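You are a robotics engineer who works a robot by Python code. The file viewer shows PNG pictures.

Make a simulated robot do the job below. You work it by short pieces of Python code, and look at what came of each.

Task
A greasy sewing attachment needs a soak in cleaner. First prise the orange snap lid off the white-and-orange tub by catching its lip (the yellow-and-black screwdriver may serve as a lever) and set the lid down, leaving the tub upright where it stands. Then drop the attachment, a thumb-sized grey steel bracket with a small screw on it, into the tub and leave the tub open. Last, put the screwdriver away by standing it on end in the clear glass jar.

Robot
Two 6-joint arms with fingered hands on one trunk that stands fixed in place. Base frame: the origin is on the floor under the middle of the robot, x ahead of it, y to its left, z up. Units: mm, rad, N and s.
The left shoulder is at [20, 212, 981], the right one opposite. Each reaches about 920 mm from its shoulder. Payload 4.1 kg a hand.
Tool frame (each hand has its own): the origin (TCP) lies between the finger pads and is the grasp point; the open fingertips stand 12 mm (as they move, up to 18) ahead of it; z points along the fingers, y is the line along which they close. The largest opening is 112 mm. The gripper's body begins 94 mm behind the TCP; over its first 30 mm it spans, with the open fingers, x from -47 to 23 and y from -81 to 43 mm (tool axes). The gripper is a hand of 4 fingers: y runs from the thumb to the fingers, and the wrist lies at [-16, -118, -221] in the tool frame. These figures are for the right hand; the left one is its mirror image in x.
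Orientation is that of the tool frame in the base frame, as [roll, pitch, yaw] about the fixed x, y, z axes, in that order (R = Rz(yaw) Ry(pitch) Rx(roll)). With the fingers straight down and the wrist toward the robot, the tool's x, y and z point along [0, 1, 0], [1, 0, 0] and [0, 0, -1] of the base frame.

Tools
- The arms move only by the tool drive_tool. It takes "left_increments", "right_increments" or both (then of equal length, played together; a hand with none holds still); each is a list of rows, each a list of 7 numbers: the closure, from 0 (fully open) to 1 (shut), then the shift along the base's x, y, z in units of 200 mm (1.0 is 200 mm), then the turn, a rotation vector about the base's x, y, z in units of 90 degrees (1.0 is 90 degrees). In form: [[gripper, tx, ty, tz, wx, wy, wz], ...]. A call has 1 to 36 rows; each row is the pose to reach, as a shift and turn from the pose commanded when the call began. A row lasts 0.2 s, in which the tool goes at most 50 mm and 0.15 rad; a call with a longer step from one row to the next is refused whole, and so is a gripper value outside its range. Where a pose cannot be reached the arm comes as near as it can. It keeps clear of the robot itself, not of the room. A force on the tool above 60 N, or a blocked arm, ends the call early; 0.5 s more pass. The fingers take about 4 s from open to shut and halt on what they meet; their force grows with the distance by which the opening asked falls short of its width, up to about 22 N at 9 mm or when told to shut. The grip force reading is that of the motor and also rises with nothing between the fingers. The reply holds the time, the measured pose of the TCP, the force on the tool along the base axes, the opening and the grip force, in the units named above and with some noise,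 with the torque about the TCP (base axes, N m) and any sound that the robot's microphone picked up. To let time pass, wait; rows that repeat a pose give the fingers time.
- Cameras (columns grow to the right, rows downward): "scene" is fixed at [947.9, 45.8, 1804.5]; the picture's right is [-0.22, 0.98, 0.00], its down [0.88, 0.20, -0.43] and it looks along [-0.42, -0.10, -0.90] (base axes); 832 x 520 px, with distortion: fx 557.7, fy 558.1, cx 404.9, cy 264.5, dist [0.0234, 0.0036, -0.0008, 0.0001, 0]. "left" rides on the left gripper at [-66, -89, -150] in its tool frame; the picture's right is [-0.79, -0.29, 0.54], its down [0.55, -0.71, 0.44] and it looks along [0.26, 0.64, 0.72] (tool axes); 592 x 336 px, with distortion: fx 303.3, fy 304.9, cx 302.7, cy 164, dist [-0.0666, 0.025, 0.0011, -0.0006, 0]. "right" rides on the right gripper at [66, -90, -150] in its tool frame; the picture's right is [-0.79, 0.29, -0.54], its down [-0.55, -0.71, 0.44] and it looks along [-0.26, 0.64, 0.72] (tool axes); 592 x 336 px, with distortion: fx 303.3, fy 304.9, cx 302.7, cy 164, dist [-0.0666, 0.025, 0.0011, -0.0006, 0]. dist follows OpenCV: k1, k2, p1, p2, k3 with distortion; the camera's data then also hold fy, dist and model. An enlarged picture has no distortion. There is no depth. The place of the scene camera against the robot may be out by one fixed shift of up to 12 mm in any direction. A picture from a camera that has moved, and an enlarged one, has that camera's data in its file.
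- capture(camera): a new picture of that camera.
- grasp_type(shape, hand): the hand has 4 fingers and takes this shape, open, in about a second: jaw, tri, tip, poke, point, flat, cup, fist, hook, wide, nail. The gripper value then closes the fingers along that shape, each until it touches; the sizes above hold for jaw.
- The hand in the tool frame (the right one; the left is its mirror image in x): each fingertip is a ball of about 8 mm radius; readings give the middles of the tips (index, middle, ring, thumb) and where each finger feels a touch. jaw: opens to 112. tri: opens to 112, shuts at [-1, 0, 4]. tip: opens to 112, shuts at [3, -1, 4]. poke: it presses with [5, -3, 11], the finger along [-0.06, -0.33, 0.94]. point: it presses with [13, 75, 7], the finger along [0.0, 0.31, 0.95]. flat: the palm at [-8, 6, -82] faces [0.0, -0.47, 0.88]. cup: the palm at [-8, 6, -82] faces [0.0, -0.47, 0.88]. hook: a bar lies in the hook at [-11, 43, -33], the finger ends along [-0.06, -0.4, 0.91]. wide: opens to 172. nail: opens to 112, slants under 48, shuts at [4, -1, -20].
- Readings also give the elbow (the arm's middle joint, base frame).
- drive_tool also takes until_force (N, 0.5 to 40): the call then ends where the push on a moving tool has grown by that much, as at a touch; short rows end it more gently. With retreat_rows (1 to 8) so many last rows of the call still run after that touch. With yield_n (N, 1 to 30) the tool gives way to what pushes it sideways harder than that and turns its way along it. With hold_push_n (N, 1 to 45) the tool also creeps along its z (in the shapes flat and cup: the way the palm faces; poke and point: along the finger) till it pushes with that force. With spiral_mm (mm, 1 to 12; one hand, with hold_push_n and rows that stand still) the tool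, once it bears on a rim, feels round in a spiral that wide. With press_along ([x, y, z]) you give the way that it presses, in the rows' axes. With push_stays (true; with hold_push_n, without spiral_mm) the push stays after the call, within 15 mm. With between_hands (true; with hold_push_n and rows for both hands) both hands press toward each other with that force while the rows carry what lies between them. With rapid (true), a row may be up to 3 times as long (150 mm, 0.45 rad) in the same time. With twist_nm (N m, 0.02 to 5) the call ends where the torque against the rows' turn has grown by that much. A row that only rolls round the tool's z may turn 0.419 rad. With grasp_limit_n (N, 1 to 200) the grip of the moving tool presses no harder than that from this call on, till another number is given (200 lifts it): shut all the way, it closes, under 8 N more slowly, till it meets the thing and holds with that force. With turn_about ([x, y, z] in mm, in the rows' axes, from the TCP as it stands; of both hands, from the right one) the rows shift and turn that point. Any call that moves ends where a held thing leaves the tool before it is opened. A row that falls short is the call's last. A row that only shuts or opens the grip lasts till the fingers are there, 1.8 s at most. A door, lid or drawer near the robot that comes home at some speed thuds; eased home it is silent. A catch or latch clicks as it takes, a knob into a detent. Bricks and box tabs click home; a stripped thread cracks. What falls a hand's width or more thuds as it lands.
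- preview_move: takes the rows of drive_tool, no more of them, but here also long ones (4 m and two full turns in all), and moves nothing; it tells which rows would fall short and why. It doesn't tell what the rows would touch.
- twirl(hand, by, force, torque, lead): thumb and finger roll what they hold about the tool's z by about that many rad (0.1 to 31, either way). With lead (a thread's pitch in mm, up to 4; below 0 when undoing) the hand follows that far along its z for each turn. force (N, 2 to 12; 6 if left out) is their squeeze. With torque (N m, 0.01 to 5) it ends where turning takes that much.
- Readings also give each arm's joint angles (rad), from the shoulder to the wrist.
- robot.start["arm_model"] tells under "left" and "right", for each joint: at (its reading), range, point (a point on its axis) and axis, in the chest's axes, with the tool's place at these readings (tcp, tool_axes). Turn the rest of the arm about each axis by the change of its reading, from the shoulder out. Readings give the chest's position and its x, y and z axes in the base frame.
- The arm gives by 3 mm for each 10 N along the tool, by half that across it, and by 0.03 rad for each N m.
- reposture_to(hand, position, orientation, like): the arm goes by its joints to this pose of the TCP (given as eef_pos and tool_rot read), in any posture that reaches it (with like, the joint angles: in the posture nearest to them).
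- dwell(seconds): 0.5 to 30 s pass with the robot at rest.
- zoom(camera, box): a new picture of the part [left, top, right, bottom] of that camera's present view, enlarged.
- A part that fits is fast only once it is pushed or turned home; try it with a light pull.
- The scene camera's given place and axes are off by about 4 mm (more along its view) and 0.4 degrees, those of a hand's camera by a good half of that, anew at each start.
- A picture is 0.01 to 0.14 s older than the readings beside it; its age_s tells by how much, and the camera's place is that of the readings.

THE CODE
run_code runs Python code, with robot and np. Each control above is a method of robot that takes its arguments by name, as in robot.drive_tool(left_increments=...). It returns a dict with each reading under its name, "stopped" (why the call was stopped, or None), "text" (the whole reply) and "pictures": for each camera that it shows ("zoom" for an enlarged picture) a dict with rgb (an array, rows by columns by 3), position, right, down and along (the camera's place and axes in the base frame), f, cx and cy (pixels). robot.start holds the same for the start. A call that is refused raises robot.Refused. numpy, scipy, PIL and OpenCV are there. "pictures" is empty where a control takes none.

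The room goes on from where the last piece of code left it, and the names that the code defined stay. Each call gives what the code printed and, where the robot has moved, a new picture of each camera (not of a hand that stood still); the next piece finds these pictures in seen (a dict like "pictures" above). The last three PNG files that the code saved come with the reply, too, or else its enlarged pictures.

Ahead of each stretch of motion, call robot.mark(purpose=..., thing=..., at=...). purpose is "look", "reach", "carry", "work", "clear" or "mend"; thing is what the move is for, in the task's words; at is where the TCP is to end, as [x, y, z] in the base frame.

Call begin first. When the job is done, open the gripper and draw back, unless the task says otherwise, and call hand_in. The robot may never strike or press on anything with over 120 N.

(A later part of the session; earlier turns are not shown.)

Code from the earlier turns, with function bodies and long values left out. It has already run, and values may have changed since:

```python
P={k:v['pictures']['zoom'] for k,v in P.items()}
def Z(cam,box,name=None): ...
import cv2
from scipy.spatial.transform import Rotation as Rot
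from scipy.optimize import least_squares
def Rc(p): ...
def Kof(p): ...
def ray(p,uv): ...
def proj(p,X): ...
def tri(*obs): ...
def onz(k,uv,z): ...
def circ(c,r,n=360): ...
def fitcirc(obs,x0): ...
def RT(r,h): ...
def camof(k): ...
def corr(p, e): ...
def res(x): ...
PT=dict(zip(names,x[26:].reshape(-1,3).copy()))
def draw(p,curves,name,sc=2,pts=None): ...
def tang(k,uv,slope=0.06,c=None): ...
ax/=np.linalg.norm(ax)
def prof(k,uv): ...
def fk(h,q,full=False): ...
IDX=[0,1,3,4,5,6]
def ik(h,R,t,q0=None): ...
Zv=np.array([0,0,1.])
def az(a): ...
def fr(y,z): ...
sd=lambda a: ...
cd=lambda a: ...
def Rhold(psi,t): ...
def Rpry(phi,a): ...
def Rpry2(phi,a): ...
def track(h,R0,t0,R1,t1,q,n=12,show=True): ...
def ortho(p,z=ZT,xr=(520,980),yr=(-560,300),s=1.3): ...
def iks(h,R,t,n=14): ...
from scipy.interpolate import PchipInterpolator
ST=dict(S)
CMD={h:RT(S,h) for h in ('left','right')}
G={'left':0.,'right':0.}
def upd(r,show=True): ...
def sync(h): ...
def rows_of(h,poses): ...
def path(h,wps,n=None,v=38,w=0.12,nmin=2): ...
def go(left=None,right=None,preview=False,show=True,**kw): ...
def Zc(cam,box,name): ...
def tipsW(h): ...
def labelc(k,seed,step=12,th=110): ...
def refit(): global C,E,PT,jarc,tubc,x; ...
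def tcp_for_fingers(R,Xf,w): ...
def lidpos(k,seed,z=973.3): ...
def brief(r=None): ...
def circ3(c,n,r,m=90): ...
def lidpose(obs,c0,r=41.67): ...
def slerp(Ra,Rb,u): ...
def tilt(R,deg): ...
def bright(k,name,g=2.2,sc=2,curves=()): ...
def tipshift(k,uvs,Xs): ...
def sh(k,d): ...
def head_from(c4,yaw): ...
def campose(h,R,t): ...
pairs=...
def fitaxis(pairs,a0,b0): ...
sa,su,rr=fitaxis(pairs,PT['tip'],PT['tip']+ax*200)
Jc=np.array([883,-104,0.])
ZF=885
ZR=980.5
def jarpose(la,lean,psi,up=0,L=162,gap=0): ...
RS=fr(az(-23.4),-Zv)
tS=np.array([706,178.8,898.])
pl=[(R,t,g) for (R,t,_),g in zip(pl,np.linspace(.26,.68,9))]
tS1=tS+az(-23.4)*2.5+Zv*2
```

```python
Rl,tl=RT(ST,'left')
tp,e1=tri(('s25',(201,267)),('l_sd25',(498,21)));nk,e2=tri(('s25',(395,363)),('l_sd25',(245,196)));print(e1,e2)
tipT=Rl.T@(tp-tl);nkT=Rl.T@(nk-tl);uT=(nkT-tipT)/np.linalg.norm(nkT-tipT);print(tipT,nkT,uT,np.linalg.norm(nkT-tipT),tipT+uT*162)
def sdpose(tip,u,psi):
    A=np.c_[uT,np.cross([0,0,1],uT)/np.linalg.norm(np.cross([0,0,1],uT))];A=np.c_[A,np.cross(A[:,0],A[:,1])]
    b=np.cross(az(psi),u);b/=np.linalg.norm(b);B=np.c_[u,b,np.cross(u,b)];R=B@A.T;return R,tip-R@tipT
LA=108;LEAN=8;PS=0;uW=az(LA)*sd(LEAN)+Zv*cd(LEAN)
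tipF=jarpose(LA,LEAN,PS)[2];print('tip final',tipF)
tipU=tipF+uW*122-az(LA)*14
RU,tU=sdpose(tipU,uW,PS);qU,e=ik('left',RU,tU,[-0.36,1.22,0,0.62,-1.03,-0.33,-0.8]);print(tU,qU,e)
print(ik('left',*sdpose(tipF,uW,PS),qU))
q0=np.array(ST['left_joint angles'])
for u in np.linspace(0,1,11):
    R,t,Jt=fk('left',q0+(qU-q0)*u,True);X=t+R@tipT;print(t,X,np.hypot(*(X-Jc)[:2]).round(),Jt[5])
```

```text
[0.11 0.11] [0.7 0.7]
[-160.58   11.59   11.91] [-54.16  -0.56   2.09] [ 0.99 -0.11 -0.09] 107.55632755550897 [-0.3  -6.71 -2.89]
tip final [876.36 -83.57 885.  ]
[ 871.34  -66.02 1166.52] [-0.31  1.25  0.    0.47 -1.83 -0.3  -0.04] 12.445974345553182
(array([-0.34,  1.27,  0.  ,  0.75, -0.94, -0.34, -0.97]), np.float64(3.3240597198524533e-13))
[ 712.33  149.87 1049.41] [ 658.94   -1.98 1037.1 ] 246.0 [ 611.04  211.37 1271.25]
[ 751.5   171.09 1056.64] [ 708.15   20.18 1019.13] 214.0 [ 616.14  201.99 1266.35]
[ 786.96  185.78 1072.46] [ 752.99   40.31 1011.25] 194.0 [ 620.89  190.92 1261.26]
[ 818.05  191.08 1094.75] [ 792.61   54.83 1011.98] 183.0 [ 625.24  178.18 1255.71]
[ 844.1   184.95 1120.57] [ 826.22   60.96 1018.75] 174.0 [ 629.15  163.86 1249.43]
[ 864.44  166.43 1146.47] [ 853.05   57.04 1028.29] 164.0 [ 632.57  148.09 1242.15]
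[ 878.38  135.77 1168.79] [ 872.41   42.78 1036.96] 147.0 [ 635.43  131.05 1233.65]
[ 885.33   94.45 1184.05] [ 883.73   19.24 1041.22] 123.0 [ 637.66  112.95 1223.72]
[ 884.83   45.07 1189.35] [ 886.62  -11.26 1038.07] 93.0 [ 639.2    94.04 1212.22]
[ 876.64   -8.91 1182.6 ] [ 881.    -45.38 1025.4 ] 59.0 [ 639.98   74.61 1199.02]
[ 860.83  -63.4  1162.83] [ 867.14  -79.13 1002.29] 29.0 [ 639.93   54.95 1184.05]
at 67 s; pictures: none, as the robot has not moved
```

```python
PS=4;LA=112;uW=az(LA)*sd(LEAN)+Zv*cd(LEAN);tipF=jarpose(LA,LEAN,PS)[2]
uU=az(150)*sd(16)+Zv*cd(16);tipU=Jc+az(130)*12+Zv*1003
RU,tU=sdpose(tipU,uU,PS);qU,e=ik('left',RU,tU,[-0.36,1.22,0,0.62,-.5,-0.4,-1.4]);print(tU,qU,e)
tipB=tipF-az(LA)*7+Zv*12;RB,tB=sdpose(tipB,uW,PS);track('left',RU,tU,RB,tB,qU)
print(ik('left',*sdpose(tipF,uW,PS),qU))
for u in np.linspace(0,1,11):
    R,t,Jt=fk('left',q0+(qU-q0)*u,True);X=t+R@tipT;print(t,X,np.hypot(*(X-Jc)[:2]).round())
```

```text
[ 839.99  -78.88 1159.72] [-0.47  1.11  0.    0.83 -0.31 -0.33 -1.62] 4.480023107036751e-13
   3 [-0.46  1.14  0.    0.8  -0.37 -0.3  -1.55] 0.0
   6 [-0.44  1.19  0.    0.77 -0.45 -0.28 -1.45] 0.0
   9 [-0.42  1.23  0.    0.73 -0.56 -0.25 -1.32] 0.0
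   12 [-0.39  1.29  0.    0.68 -0.72 -0.23 -1.15] 0.0
  ang 0.19 elbow [ 359.74  103.1  1093.24] wrist [ 644.95   28.1  1082.6 ] err 0.0
(array([-0.38,  1.26,  0.  ,  0.75, -0.62, -0.27, -1.25]), np.float64(5.975772479355151e-13))
[ 712.33  149.87 1049.41] [ 658.94   -1.98 1037.1 ] 246.0
[ 739.84  131.36 1048.91] [ 671.25  -11.4  1017.65] 231.0
[ 765.5   111.5  1051.39] [687.03 -19.47 998.95] 213.0
[ 788.76   90.29 1056.88] [706.35 -26.78 982.28] 193.0
[ 809.03   67.8  1065.28] [728.89 -33.92 968.89] 169.0
[ 825.75   44.19 1076.41] [754.   -41.46 959.9 ] 143.0
[ 838.37   19.72 1089.99] [780.64 -49.86 956.24] 116.0
[ 846.41   -5.28 1105.62] [807.57 -59.41 958.57] 88.0
[ 849.51  -30.38 1122.83] [833.33 -70.21 967.23] 60.0
[ 847.4   -55.09 1141.07] [856.4  -82.13 982.17] 34.0
[ 839.99  -78.88 1159.72] [ 875.29  -94.8  1003.  ] 12.0
at 67 s; pictures: none, as the robot has not moved
```

```python
for tipI,ln in (((872,-90,1045),14),((850,-65,1025),14),((835,-55,1015),13)):
    uI=az(150)*sd(ln)+Zv*cd(ln);RI,tI=sdpose(np.array(tipI,float),uI,PS);qI,e=ik('left',RI,tI,qU)
    X=np.array([(lambda R,t:t+R@tipT)(*fk('left',q0+(qI-q0)*u)) for u in np.linspace(0,1,41)])
    d=np.hypot(np.maximum(np.hypot(*(X-Jc)[:,:2].T)-40,0),np.maximum(X[:,2]-981,0));print(tipI,qI,round(e,1),'clear',d.min().round(),'lowest',X[:,2].min().round())
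```

```text
(872, -90, 1045) [-0.48  1.11  0.    0.68 -0.53 -0.16 -1.39] 0.0 clear 35.0 lowest 982.0
(850, -65, 1025) [-0.47  0.96  0.    1.01 -0.31 -0.33 -1.62] 0.0 clear 37.0 lowest 971.0
(835, -55, 1015) [-0.46  0.91  0.    1.13 -0.28 -0.37 -1.66] 0.0 clear 43.0 lowest 966.0
at 67 s; pictures: none, as the robot has not moved
```

```python
uI=az(150)*sd(14)+Zv*cd(14);RI,tI=sdpose(np.array([842,-58,1022.]),uI,PS);qI,e=ik('left',RI,tI,qU)
robot.mark(purpose='carry',thing='yellow-and-black screwdriver',at=[float(a) for a in sdpose(tipF,uW,PS)[1]])
upd(robot.reposture_to(hand='left',position=[float(a) for a in tI],orientation=[float(a) for a in Rot.from_matrix(RI).as_euler('xyz')],like=[float(a) for a in qI]),False);brief()
CMD['left']=(RI,tI);print(ST['left_joint angles'])
Zc('scene',[260,385,400,505],'s26');Zc('left',[360,0,592,200],'l26');Zc('right',[40,0,200,115],'r26');
```

```text
Traceback (most recent call last):
  File "code55", line 3, in <module>
    upd(robot.reposture_to(hand='left',position=[float(a) for a in tI],orientation=[float(a) for a in Rot.from_matrix(RI).as_euler('xyz')],like=[float(a) for a in qI]),False);brief()
        ~~~~~~~~~~~~~~~~~~^^^^^^^^^^^^^^^^^^^^^^^^^^^^^^^^^^^^^^^^^^^^^^^^^^^^^^^^^^^^^^^^^^^^^^^^^^^^^^^^^^^^^^^^^^^^^^^^^^^^^^^^^^^^^^^^^^^^^^^^^^^^^^^^^^^^^^^^^^^^^
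Refused: it found no way there; nothing moved
at 67 s; pictures: scene
```

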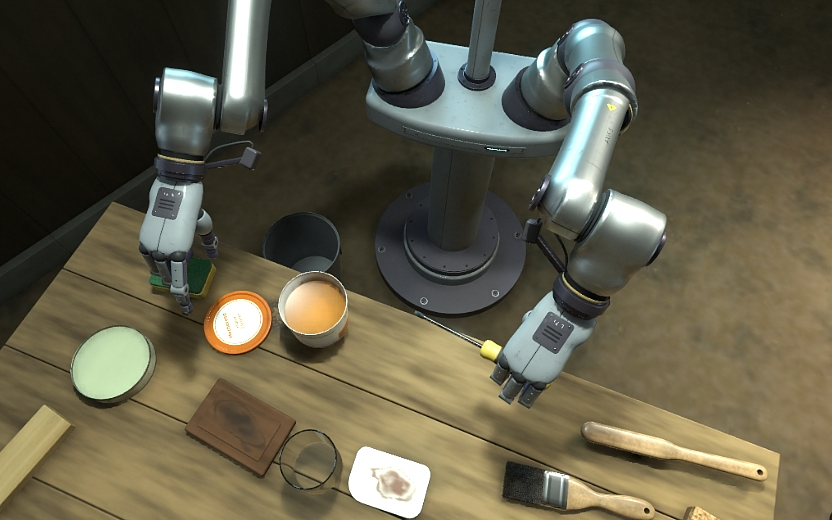

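```python
sync('left');print(qI,e,tI,q0)
def jpath(h,qa,qb,n,g):
    k=(np.arange(n)+.5)/n;vel=np.minimum(1,np.minimum(k,1-k)/.2);us=np.cumsum(vel)/vel.sum()
    return [(*fk(h,qa+(qb-qa)*u),g) for u in us]
pl=jpath('left',q0,qI,18,1)
r=go(left=pl,preview=True);print({k:v for k,v in r.items() if k not in('text','pictures')})
go(left=[(RI,tI,1)],preview=True);
```

```text
[-0.46  0.93  0.    1.09 -0.29 -0.37 -1.65] 1.0533454210967624e-12 [ 811.44  -44.84 1179.97] [-0.27  0.96  0.    0.47 -0.21  1.17 -0.22]
every row is in reach
left fingertips at the last pose, as now bent (base frame): [[816.0, -63.0, 1173.0], [814.0, -63.0, 1192.0], [808.0, -61.0, 1210.0], [811.0, -20.0, 1178.0]]
{'stopped': None, 'every row is in reach': '', 'left fingertips at the last pose, as now bent (base frame)': [[816.0, -63.0, 1173.0], [814.0, -63.0, 1192.0], [808.0, -61.0, 1210.0], [811.0, -20.0, 1178.0]]}
left hand would fall short: row 1 (row 1: joint 4 at its end (1 is at the shoulder); short by 76.0 mm and 0.593 rad; another posture of the arm reaches the last pose)
left fingertips at the last pose, as now bent (base frame): [[816.0, -63.0, 1173.0], [814.0, -63.0, 1192.0], [808.0, -61.0, 1210.0], [811.0, -20.0, 1178.0]]
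at 67 s; pictures: scene
```

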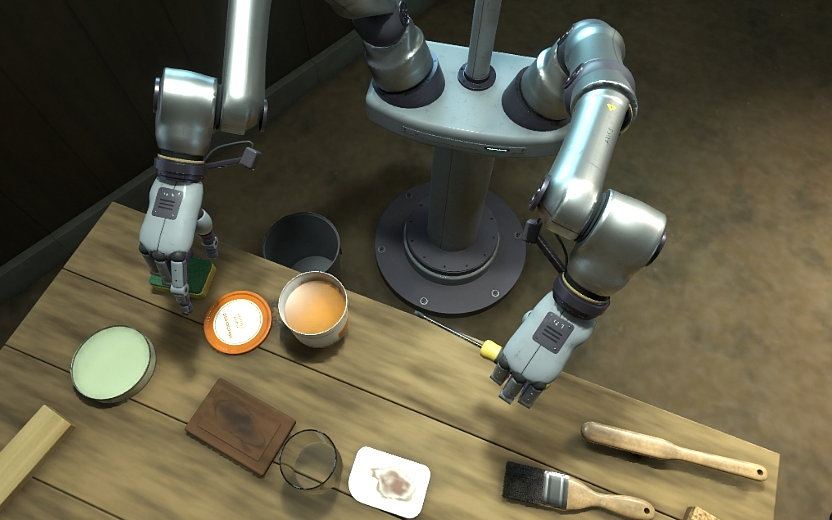

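```python
tipU=Jc+az(130)*10+Zv*1006;RU,tU=sdpose(tipU,uU,PS);qU,e=ik('left',RU,tU,qU)
n=20;k=(np.arange(n)+.5)/n;vel=np.minimum(1,np.minimum(k,1-k)/.2);us=np.minimum(np.cumsum(vel)/vel.sum(),1)
Q=PchipInterpolator([0,.82,1],np.array([q0,qI,qU]))(us)
Rf0,tf0=fk('left',q0);dt=CMD['left'][1]-tf0;print(dt,Rot.from_matrix(CMD['left'][0]@Rf0.T).as_rotvec().round(4).tolist())
pl=[]
for q in Q:
    R,t=fk('left',q);t=t+dt;pl.append((R,t,1));X=t+R@tipT;print(q[IDX],X,np.hypot(*(X-Jc)[:2]).round())
print(max(np.linalg.norm(a[1]-b[1]) for a,b in zip(pl,pl[1:])),max(Rot.from_matrix(a[0]@b[0].T).magnitude() for a,b in zip(pl,pl[1:])))
RF,tF=sdpose(tipF,uW,PS)
dn=[(slerp(RU,RB,u),tU+(tB-tU)*u,1) for u in np.linspace(.125,1,8)]+[(RF,tF,1)]
go(left=pl+dn,preview=True);
```

```text
[ 1.07  1.43 -0.21] [0.0002, 0.0012, -0.002]
[-0.27  0.96  0.49 -0.22  1.14 -0.24] [ 660.29   -2.12 1031.94] 245.0
[-0.28  0.95  0.54 -0.22  1.06 -0.32] [ 661.66   -6.22 1017.47] 242.0
[-0.29  0.95  0.61 -0.22  0.92 -0.44] [665.86 -11.4  994.99] 236.0
[-0.31  0.95  0.71 -0.22  0.74 -0.61] [675.93 -16.2  968.  ] 225.0
[-0.33  0.94  0.8  -0.23  0.55 -0.78] [692.89 -19.8  945.03] 208.0
[-0.35  0.94  0.88 -0.23  0.38 -0.94] [714.1 -22.7 931.3] 187.0
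[-0.37  0.93  0.94 -0.24  0.23 -1.08] [737.51 -25.65 926.73] 165.0
[-0.38  0.93  0.99 -0.24  0.09 -1.21] [761.06 -28.86 930.3 ] 143.0
[-0.4   0.93  1.02 -0.25 -0.03 -1.32] [783.03 -32.32 940.37] 123.0
[-0.41  0.93  1.05 -0.26 -0.13 -1.42] [802.19 -35.9  954.89] 106.0
[-0.42  0.93  1.07 -0.26 -0.21 -1.5 ] [817.85 -39.54 971.66] 92.0
[-0.43  0.93  1.08 -0.27 -0.28 -1.56] [829.72 -43.26 988.54] 81.0
[-0.44  0.93  1.08 -0.28 -0.33 -1.61] [ 837.83  -47.15 1003.56] 73.0
[-0.45  0.93  1.09 -0.29 -0.36 -1.63] [ 842.3   -51.35 1015.  ] 67.0
[-0.46  0.93  1.09 -0.29 -0.37 -1.65] [ 843.2   -55.98 1021.42] 62.0
[-0.47  0.95  1.05 -0.3  -0.37 -1.64] [ 848.8   -64.77 1021.71] 52.0
[-0.47  1.02  0.95 -0.31 -0.35 -1.64] [ 862.2   -77.79 1017.04] 33.0
[-0.47  1.08  0.87 -0.32 -0.33 -1.62] [ 871.81  -87.69 1011.31] 20.0
[-0.48  1.11  0.82 -0.32 -0.32 -1.61] [ 876.4   -93.2  1007.22] 13.0
[-0.48  1.12  0.8  -0.32 -0.31 -1.61] [ 877.64  -94.91 1005.79] 11.0
29.73457408044698 0.22973018952342922
every row is in reach
left fingertips at the last pose, as now bent (base frame): [[873.0, -88.0, 1038.0], [874.0, -88.0, 1057.0], [870.0, -85.0, 1076.0], [869.0, -45.0, 1044.0]]
at 67 s; pictures: scene
```

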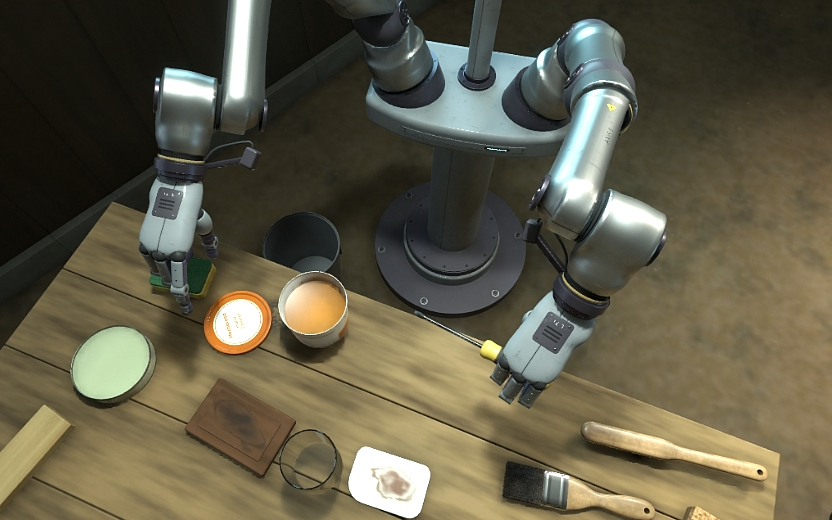

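```python
n=22;k=(np.arange(n)+.5)/n;vel=np.minimum(1,np.minimum(k,1-k)/.2);us=np.minimum(np.cumsum(vel)/vel.sum(),1)
Q=np.array([q0+(qU-q0)*u-np.array([0,.085,0,0,0,0,0])*np.sin(np.pi*u**1.7) for u in us])
pl=[(R,t+dt,1) for R,t in (fk('left',q) for q in Q)];X=np.array([t+R@tipT for R,t,g in pl])
d=np.hypot(np.maximum(np.hypot(*(X-Jc)[:,:2].T)-40,0),np.maximum(X[:,2]-981,0));ms=max(Rot.from_matrix(a[0]@b[0].T).magnitude() for a,b in zip(pl,pl[1:]))
print(X[::2].round(),d.round(),ms)
r=go(left=pl+dn,preview=True)
assert 'every row is in reach' in r['text'] and d.min()>22 and ms<.15
robot.mark(purpose='carry',thing='yellow-and-black screwdriver',at=[float(a) for a in tF])
go(left=pl,show=False);brief();print(ST['left_joint angles'])
Zc('scene',[260,385,400,505],'s26');Zc('left',[360,0,592,200],'l26');Zc('right',[40,0,200,115],'r26');
```

```text
[[ 661.   -1. 1036.]
 [ 667.   -6. 1027.]
 [ 682.  -12. 1014.]
 [ 704.  -17. 1007.]
 [ 731.  -20. 1006.]
 [ 761.  -23. 1013.]
 [ 792.  -29. 1021.]
 [ 822.  -40. 1027.]
 [ 849.  -58. 1025.]
 [ 869.  -80. 1014.]
 [ 877.  -93. 1007.]] [212. 209. 203. 194. 184. 173. 161. 149. 136. 123. 111.  99.  88.  77.  67.  57.  47.  39.  33.  29.  26.  25.] 0.11686684840627719
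every row is in reach
left fingertips at the last pose, as now bent (base frame): [[873.0, -88.0, 1038.0], [874.0, -88.0, 1057.0], [870.0, -85.0, 1076.0], [869.0, -45.0, 1044.0]]
t 71.8 stopped: None
  left [840.9, -80.7, 1162.1] F [0.2, -0.4, -1.2] T [-0.01, 0.0, -0.03] w 23.4 grip 16.4
  right [683.0, -328.4, 1049.6] F [-0.4, 0.2, -1.1] T [-0.01, -0.01, 0.03] w 89.8 grip 0.1
   left_fingertips: [[-8.3, 16.6, 5.4], [11.4, 17.1, 3.8], [30.0, 15.1, 0.4], [1.0, -25.6, 3.5]]
   left_touch: [[-7.4, 12.0, 4.4], [10.0, 11.4, 3.6], [28.0, 9.5, -0.5], [1.5, -19.6, 4.6]]
   right_fingertips: [[11.2, 51.1, 4.7], [-11.6, -15.0, -35.2], [-26.8, -20.4, -44.5], [0.0, -54.2, 3.1]]
[-0.473, 1.119, 0.0, 0.81, -0.335, -0.328, -1.592]
at 72 s; pictures: scene, left, 150_zoom.png, 151_zoom.png, 152_zoom.png
```

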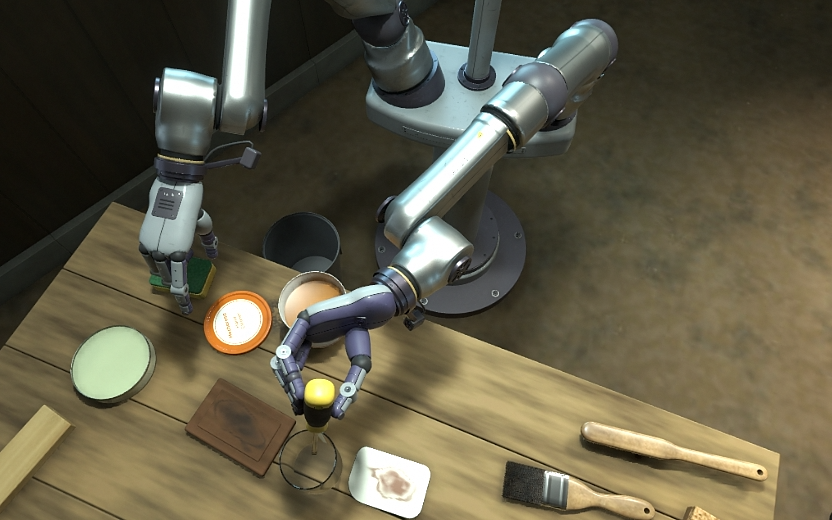

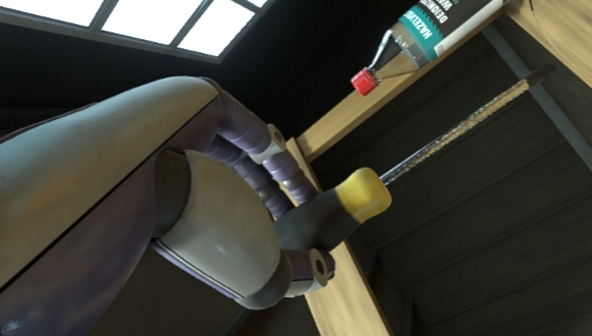

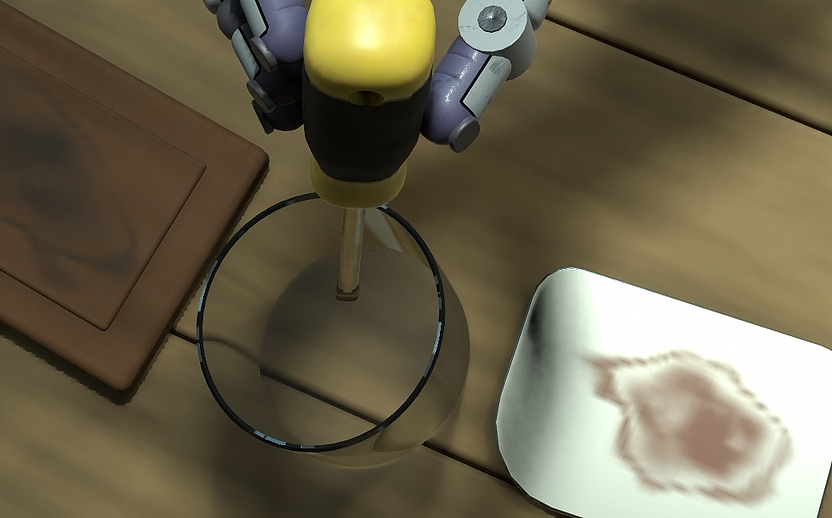

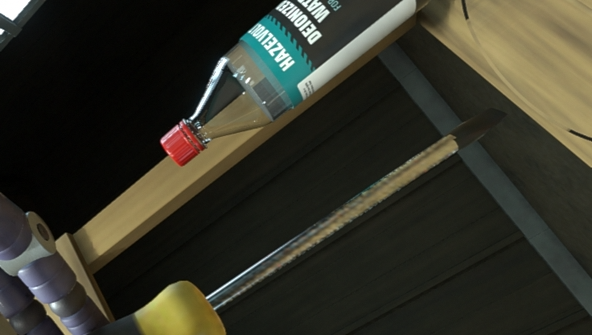

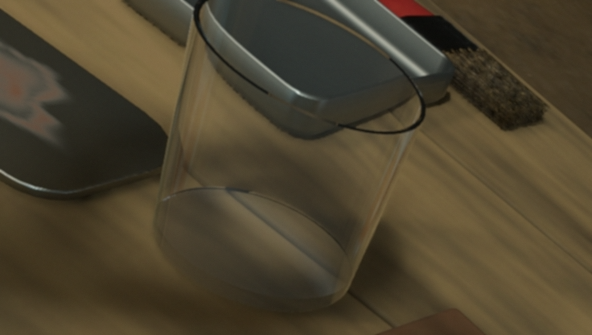

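```python
Rl,tl=RT(ST,'left')
tp,e1=tri(('s26',(347,298)),('l26',(500,111)));print(tp,e1,tl+Rl@tipT)
a,u,rr=fitaxis([('s26',(336,296),(359,296)),('s26',(343,212),(365,212)),('s26',(311,178),(406,178)),('s26',(305,40),(435,40)),('l26',(450,136),(459,151)),('l26',(207,297),(219,315))],tp,tp+Rl@uT*160);print(a,u,rr,Rl@uT)
tipT=Rl.T@(a-tl);uT=Rl.T@u;print(tipT,uT,tipT+uT*162)
print('floor',fitcirc([('r26',[(160,200),(200,187),(250,191),(300,215),(340,252)]),('l_jar',[(258,250),(285,203),(325,177),(365,174)]),('r_jar',[(178,156),(215,145),(270,160),(320,197)])],[883,-104,886,37]))
tipB=tipF-az(LA)*7+Zv*14;RB,tB=sdpose(tipB,uW,PS);print(ik('left',RB,tB,ST['left_joint angles']))
sync('left');pl=path('left',[(RB,tB,1)],n=9)
r=go(left=pl,preview=True);assert 'every row is in reach' in r['text'] and np.hypot(*(a-Jc)[:2])<20
go(left=pl,show=False);brief()
Zc('scene',[270,400,380,500],'s27');Zc('left',[340,30,592,230],'l27');Zc('right',[40,0,200,115],'r27');
```

```text
[ 876.56  -94.91 1003.52] [1.27 1.27] [ 875.99  -97.66 1005.44]
[ 873.8   -94.44 1002.77] [-0.21  0.11  0.97] [-0.1  0.2 -0.2  0.  -0.  -0.   0.   0. ] [-0.24  0.14  0.96]
[-162.79    8.08    9.66] [ 0.99 -0.08 -0.06] [-1.61 -4.86 -0.3 ]
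floor (array([ 880.23, -102.78,  886.96,   36.77]), np.float64(0.709249401579087))
(array([-0.4 ,  1.27,  0.  ,  0.72, -0.58, -0.29, -1.28]), np.float64(5.683205892062389e-13))
every row is in reach
left fingertips at the last pose, as now bent (base frame): [[876.0, -91.0, 1054.0], [875.0, -90.0, 1073.0], [871.0, -88.0, 1092.0], [871.0, -48.0, 1060.0]]
t 74.0 stopped: None
  left [869.8, -73.4, 1061.3] F [-1.0, -0.7, -0.5] T [0.03, 0.02, 0.0] w 22.1 grip 15.5
  right [683.0, -328.4, 1049.6] F [-1.0, 0.8, -0.3] T [0.01, 0.01, -0.01] w 89.8 grip 0.0
   left_fingertips: [[-8.3, 16.6, 5.4], [11.4, 17.1, 3.8], [30.0, 15.1, 0.4], [-0.7, -26.0, 4.2]]
   left_touch: [[-7.2, 11.8, 4.6], [10.7, 10.6, 3.3], [27.7, 10.2, 0.2], [1.4, -20.1, 3.9]]
   right_fingertips: [[11.2, 51.1, 4.7], [-11.6, -15.0, -35.2], [-26.8, -20.4, -44.5], [0.0, -54.2, 3.1]]
at 74 s; pictures: scene, left, 156_zoom.png, 157_zoom.png, 158_zoom.png
```

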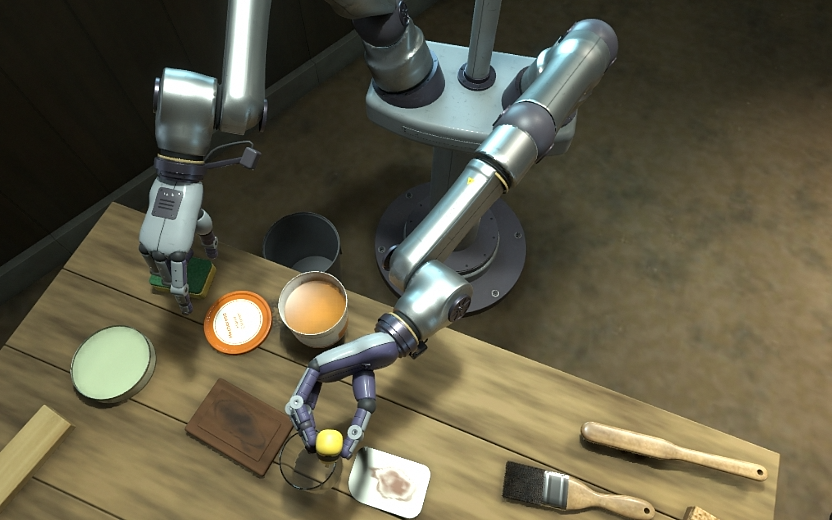

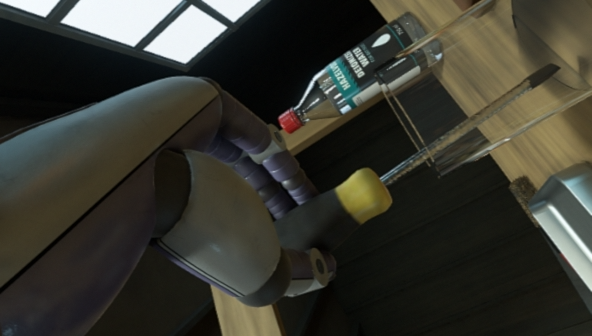

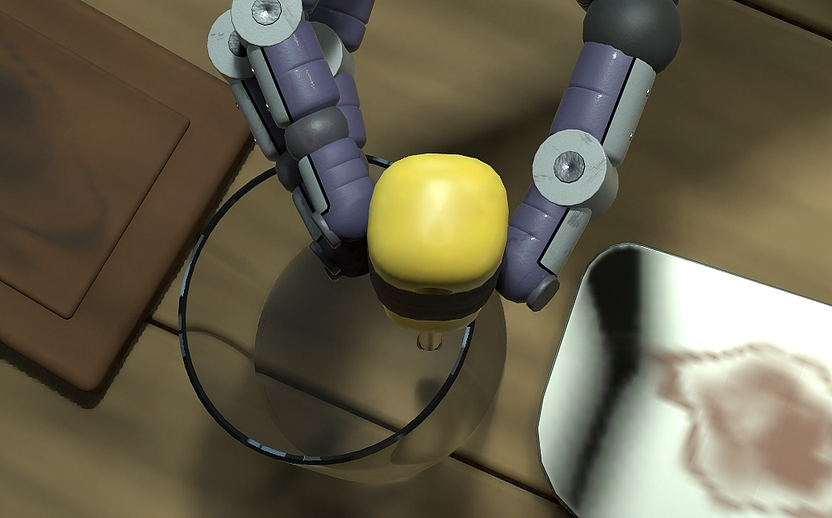

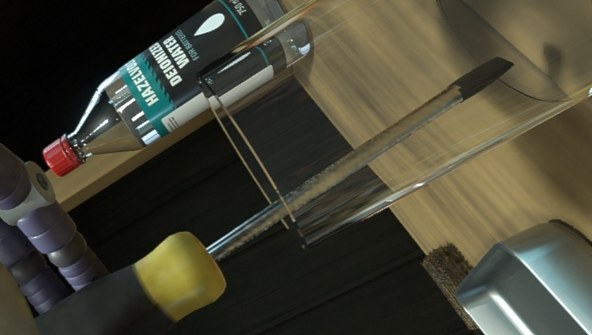

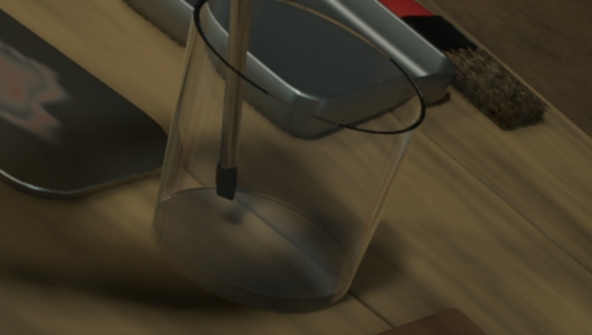

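```python
def align(k,uvs,R=39.05):
    p=P[k];Cc=circ([*Jc[:2],ZR],R,1440);v=np.array([*Jc[:2],ZR])-p['position'];v/=np.linalg.norm(v);e1=np.cross(v,[0.3,0.2,1]);e1/=np.linalg.norm(e1);e2=np.cross(v,e1)
    def f(d):
        U=proj(sh(k,e1*d[0]+e2*d[1]),Cc);return [np.linalg.norm(U-uv,axis=1).min() for uv in uvs]
    s=min((least_squares(f,d0,diff_step=None,x_scale=1) for d0 in ([0,0],[3,3],[-3,3],[3,-3],[-3,-3])),key=lambda s:s.cost);d=e1*s.x[0]+e2*s.x[1];print(k,d,np.round(s.fun,1));return d
dS=align('s27',[(181,335),(300,460),(400,435),(468,340),(210,225),(270,172),(220,425),(375,159)])
dL=align('l27',[(199,76),(304,247),(240,156),(251,148)])
dR=align('r27',[(197,15),(230,66),(266,92),(385,132),(423,108),(400,68),(345,126)])
qs,ql,qr=sh('s27',dS),sh('l27',dL),sh('r27',dR)
tp,e1=tri((qs,(429,346)),(ql,(506,60)),(qr,(225,198)));print(tp,e1)
Rl,tl=RT(ST,'left')
a,u,rr=fitaxis([(qs,(417,340),(442,340)),(qs,(368,222),(508,222)),(ql,(455,84),(464,100)),(ql,(207,248),(219,265)),(ql,(134,265),(169,318)),(qr,(220,166),(238,168)),(qr,(231,3),(252,5))],tp,tp+Rl@uT*160)
print(a,u,rr,'pred',tl+Rl@tipT,Rl@uT)
cr=a+u*(ZR-a[2])/u[2];print('at rim',cr,np.hypot(*(cr-Jc)[:2]),np.degrees(np.arctan2(*(cr-Jc)[1::-1])),'lean',np.degrees(np.arccos(u[2])),np.degrees(np.arctan2(u[1],u[0])))
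```

```text
s27 [-0.31  0.39 -0.05] [0.2 1.  0.2 1.1 0.1 0.3 2.3 1.4]
l27 [ 0.95  1.57 -0.47] [0.2 0.3 1.2 0.8]
r27 [ 0.03 -0.4  -0.28] [1.9 0.1 0.3 0.6 1.6 0.6 0.2]
[881.33 -86.54 900.31] [0.37 0.62 0.61]
[882.34 -86.47 900.36] [-0.07  0.12  0.99] [-0.4 -0.3 -0.3  0.8 -0.8  0.  -0.5  0.   0. ] pred [878.06 -89.27 899.01] [-0.06  0.13  0.99]
at rim [876.4  -76.88 980.5 ] 27.907345342866005 103.68527425153353 lean 8.006691972385688 121.78506113825173
at 74 s; pictures: none, as the robot has not moved
```

```python
Rb,tb=CMD['left'];dxy=(Jc+az(118)*19.8-np.array([882,-86.5,0]))
robot.mark(purpose='carry',thing='yellow-and-black screwdriver',at=[float(a) for a in tb+dxy-Zv*14])
go(left=[(Rb,tb+dxy*u-Zv*d,1) for u,d in ((.35,3),(.7,6),(1,8.5),(1,10.5),(1,12),(1,13.2),(1,14.4),(1,15.6),(1,16.8),(1,18),(1,19.2))],until_force=2,show=False);brief()
Zc('scene',[270,400,380,500],'s28');Zc('left',[340,30,592,230],'l28');Zc('right',[40,0,200,115],'r28');
```

```text
t 76.0 stopped: stopped in row 7 (left hand): the force on the tool changed by as much as was asked; the commanded pose now lies on the row's line, as far along as the tool got
  left [860.3, -73.4, 1049.3] F [-0.3, -0.4, 0.6] T [0.01, 0.02, 0.03] w 22.1 grip 15.9
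  right [682.9, -328.4, 1049.6] F [0.1, -0.1, 0.3] T [-0.01, -0.01, -0.04] w 89.8 grip 0.1
   left_fingertips: [[-8.3, 16.6, 5.4], [11.4, 17.1, 3.8], [30.0, 15.1, 0.4], [-0.7, -26.0, 4.2]]
   left_touch: [[-6.7, 12.0, 3.6], [10.4, 10.6, 3.0], [28.9, 9.6, -0.5], [0.4, -20.3, 3.6]]
   right_fingertips: [[11.2, 51.1, 4.7], [-11.6, -15.0, -35.2], [-26.8, -20.4, -44.5], [0.0, -54.2, 3.1]]
   stopped in row 7 (left hand): the force on the tool changed by as much as was asked; the commanded pose now lies on the row's line, as far along as the tool got
at 76 s; pictures: scene, left, 161_zoom.png, 162_zoom.png, 163_zoom.png
```

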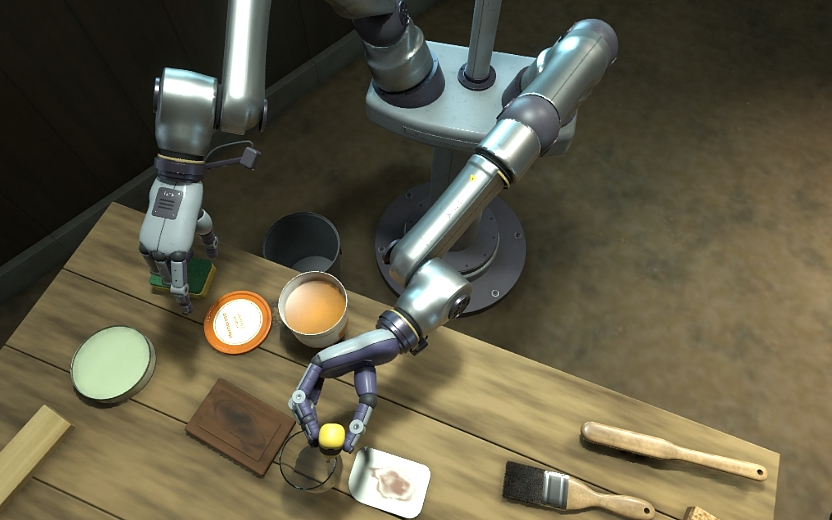

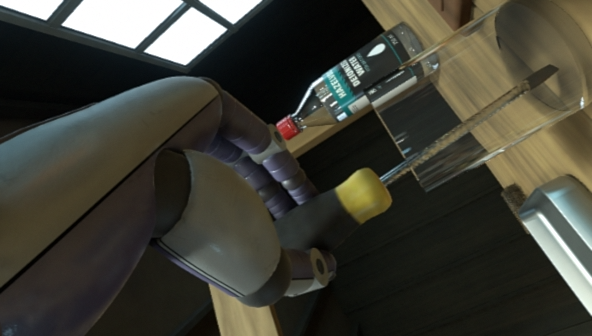

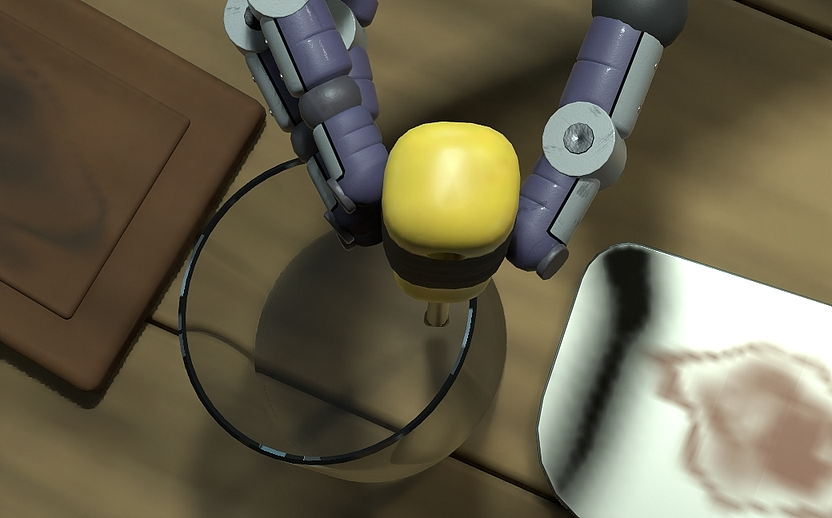

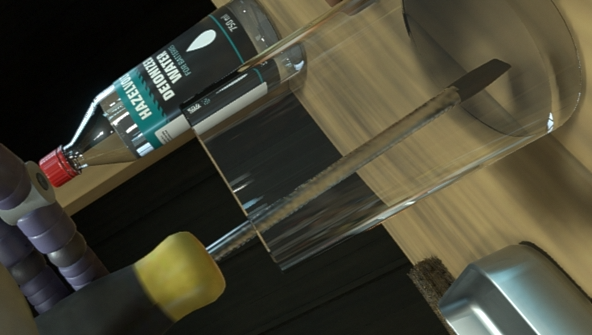

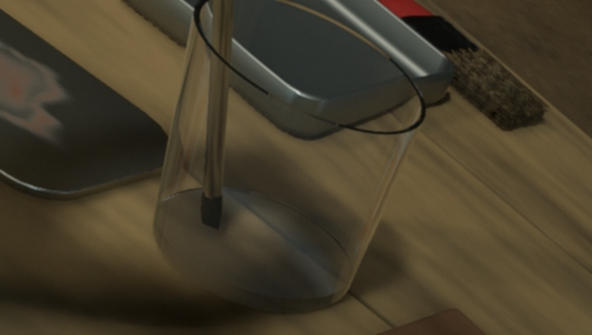

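```python
qs,ql,qr=sh('s28',dS),sh('l28',dL),sh('r28',dR)
tp,e1=tri((qs,(437,322)),(ql,(503,62)),(qr,(210,226)));print(tp,e1)
a,u,rr=fitaxis([(qs,(425,316),(449,316)),(qs,(383,190),(520,190)),(ql,(453,85),(462,101)),(ql,(206,248),(218,265)),(ql,(133,265),(169,318)),(qr,(203,194),(222,197)),(qr,(212,3),(234,5))],tp,tp+u*160)
cr=a+u*(ZR-a[2])/u[2];rr_=np.hypot(*(cr-Jc)[:2]);a1=np.degrees(np.arctan2(*(cr-Jc)[1::-1]));a2=np.degrees(np.arctan2(u[1],u[0]))
print(a,rr,'at rim',rr_,a1,'lean',np.degrees(np.arccos(u[2])),a2)
if rr_>31.5 and abs(a1-a2)<12:
    Rb,tb=CMD['left']
    robot.mark(purpose='clear',thing='yellow-and-black screwdriver',at=[730.,0.,1100.])
    go(left=[(Rb,tb,.72)],show=False);brief()
    Zc('scene',[270,400,380,500],'s29');Zc('left',[340,30,592,230],'l29');Zc('right',[40,0,200,115],'r29');
```

```text
[873.44 -88.05 889.28] [0.72 0.78 0.55]
[873.73 -88.1  889.31] [-0.5 -0.4 -0.3  0.7 -0.8  0.  -0.6 -0.   0. ] at rim 31.722946760014157 121.00059760237309 lean 8.312082644704198 122.05632490332644
t 77.3 stopped: None
  left [860.5, -73.3, 1049.0] F [-0.3, 0.2, 0.6] T [-0.01, -0.02, 0.04] w 47.6 grip 0.1
  right [683.0, -328.4, 1049.6] F [-1.1, -0.5, 0.4] T [0.02, 0.0, 0.02] w 89.8 grip 0.1
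   left_mean force: [-0.16, 0.12, 0.28]
   left_fingertips: [[-9.5, 32.2, 4.7], [10.5, 31.5, 4.4], [30.9, 32.1, -1.1], [0.0, -33.5, 2.7]]
   right_mean force: [0.1, 0.27, -0.05]
   right_fingertips: [[11.2, 51.1, 4.7], [-11.6, -15.0, -35.2], [-26.8, -20.4, -44.5], [0.0, -54.2, 3.1]]
at 77 s; pictures: scene, left, 166_zoom.png, 167_zoom.png, 168_zoom.png
```

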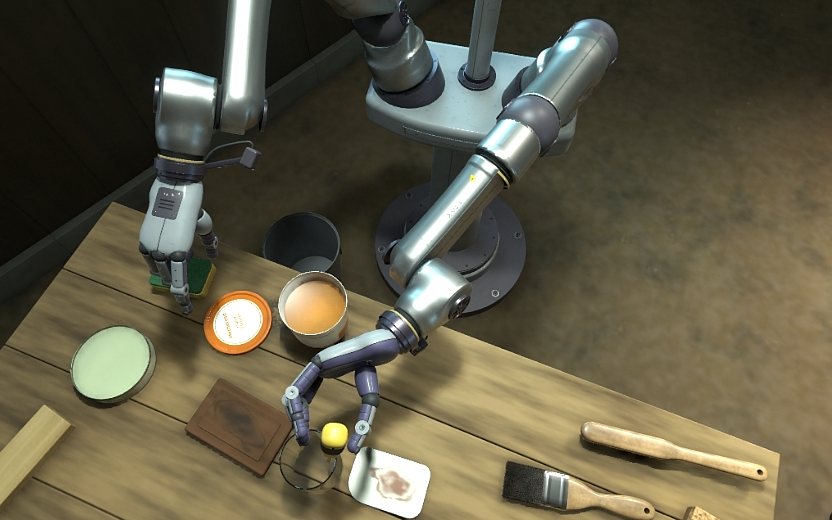

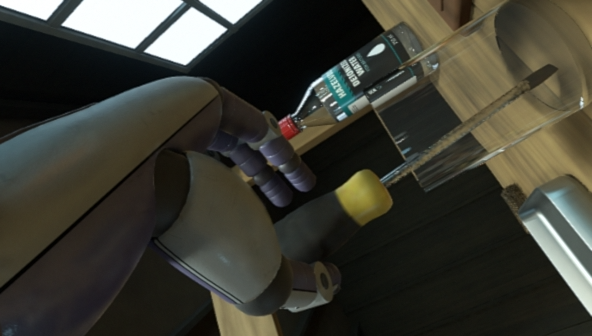

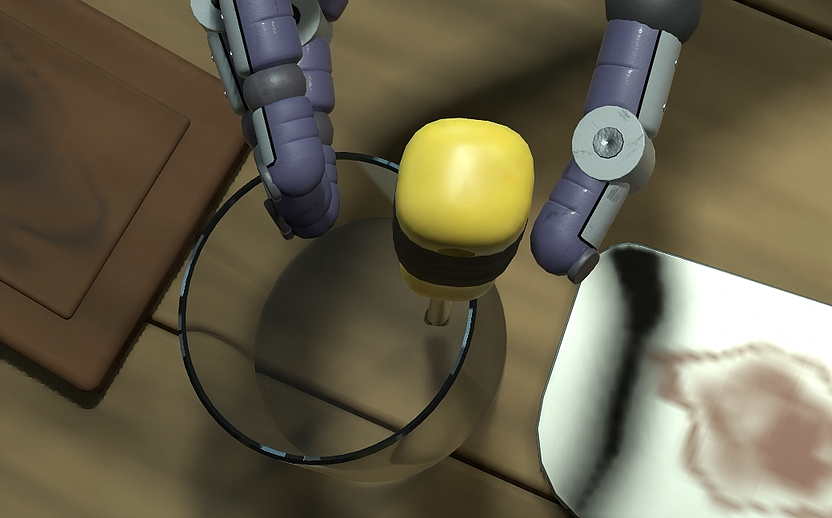

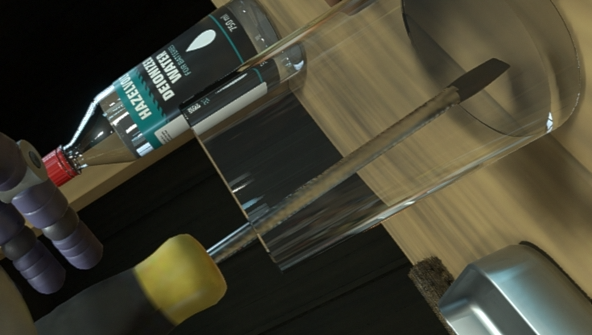

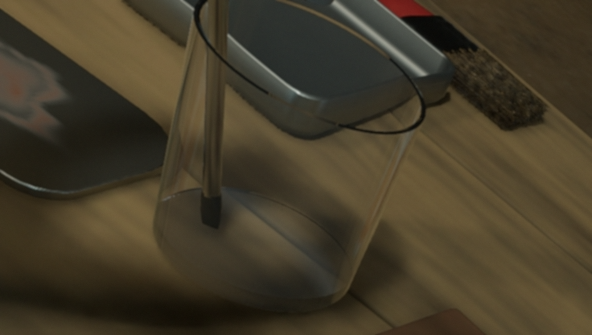

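```python
def capc(k):
    im=P[k]['rgb'].astype(int);m=((im[...,0]>150)&(im[...,1]>130)&(im[...,0]-im[...,2]>50)).astype(np.uint8)
    c=max(cv2.findContours(m,cv2.RETR_EXTERNAL,cv2.CHAIN_APPROX_NONE)[0],key=cv2.contourArea);M=cv2.moments(c);return np.array([M['m10'],M['m01']])/M['m00']
upd(robot.dwell(seconds=2),False);Zc('scene',[270,400,380,500],'s30');print(capc('s29'),capc('s30'),ST.get('text').count('left_touch'))
if np.linalg.norm(capc('s29')-capc('s30'))<2.5:
    Rb,tb=CMD['left'];zb=Rb[:,2];tE=tb-zb*150+np.array([0,45,45])
    robot.mark(purpose='clear',thing='yellow-and-black screwdriver',at=[float(a) for a in tE])
    G['left']=.55
    go(left=[(Rb,tb,.55)]+path('left',[(Rb,tb-zb*55+Zv*8,.45),(Rb,tE,.3)],n=8),show=False);brief()
    Zc('scene',[270,400,380,500],'s31');print(capc('s31'));Zc('right',[40,0,200,115],'r31');
```

```text
[466.54 177.04] [466.58 177.08] 0
t 82.0 stopped: None
  left [710.2, -40.7, 1096.5] F [0.1, 0.6, -0.6] T [0.04, 0.02, 0.02] w 118.4 grip 0.1
  right [682.9, -328.4, 1049.6] F [0.0, 0.1, -0.3] T [0.0, 0.01, 0.0] w 89.8 grip 0.2
   left_fingertips: [[-11.4, 67.3, 1.9], [11.9, 68.0, 1.4], [35.4, 68.4, -1.8], [-0.1, -68.7, 0.3]]
   right_fingertips: [[11.2, 51.1, 4.7], [-11.6, -15.0, -35.2], [-26.8, -20.4, -44.5], [0.0, -54.2, 3.1]]
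[466.58 176.96]
at 82 s; pictures: scene, left, 171_zoom.png, 173_zoom.png, 174_zoom.png
```

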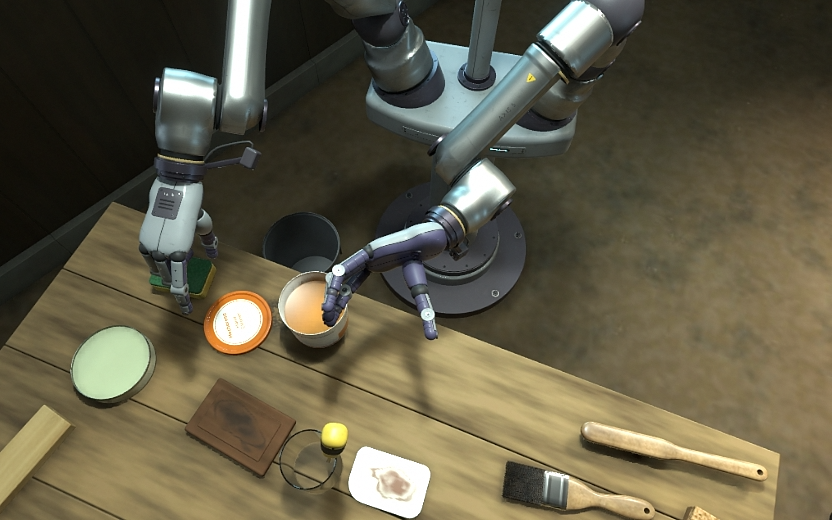

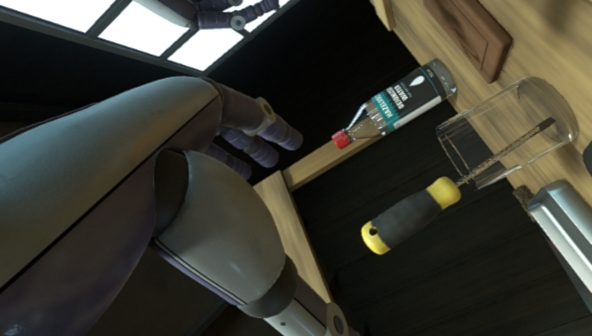

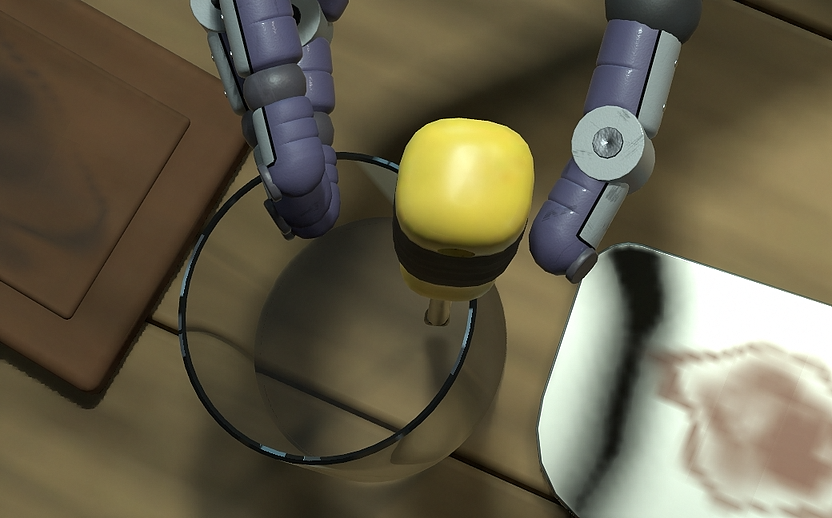

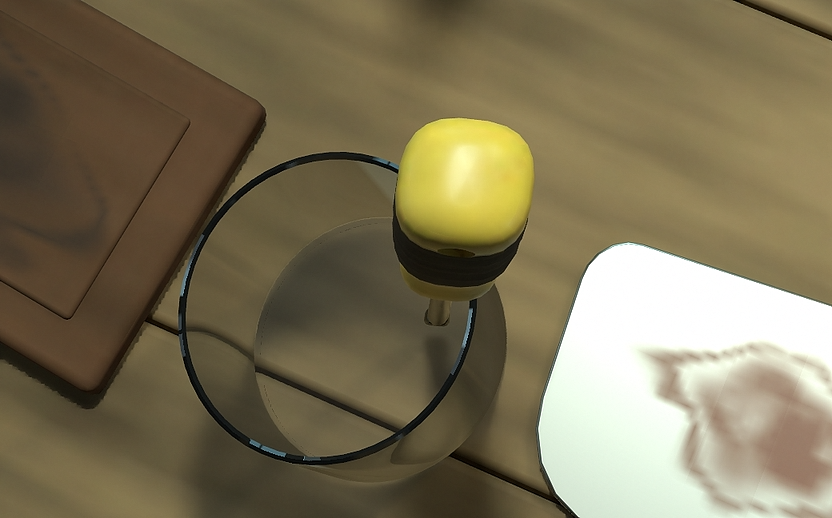

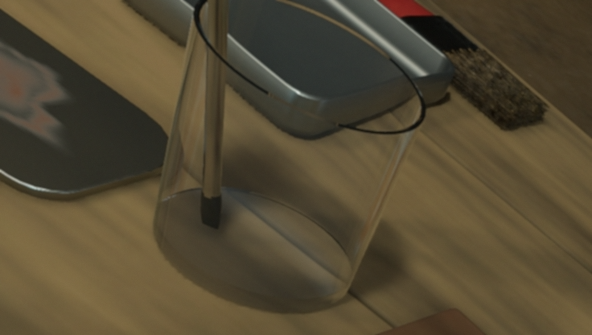

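Request:
hand_in()

```text
Handed in.
```

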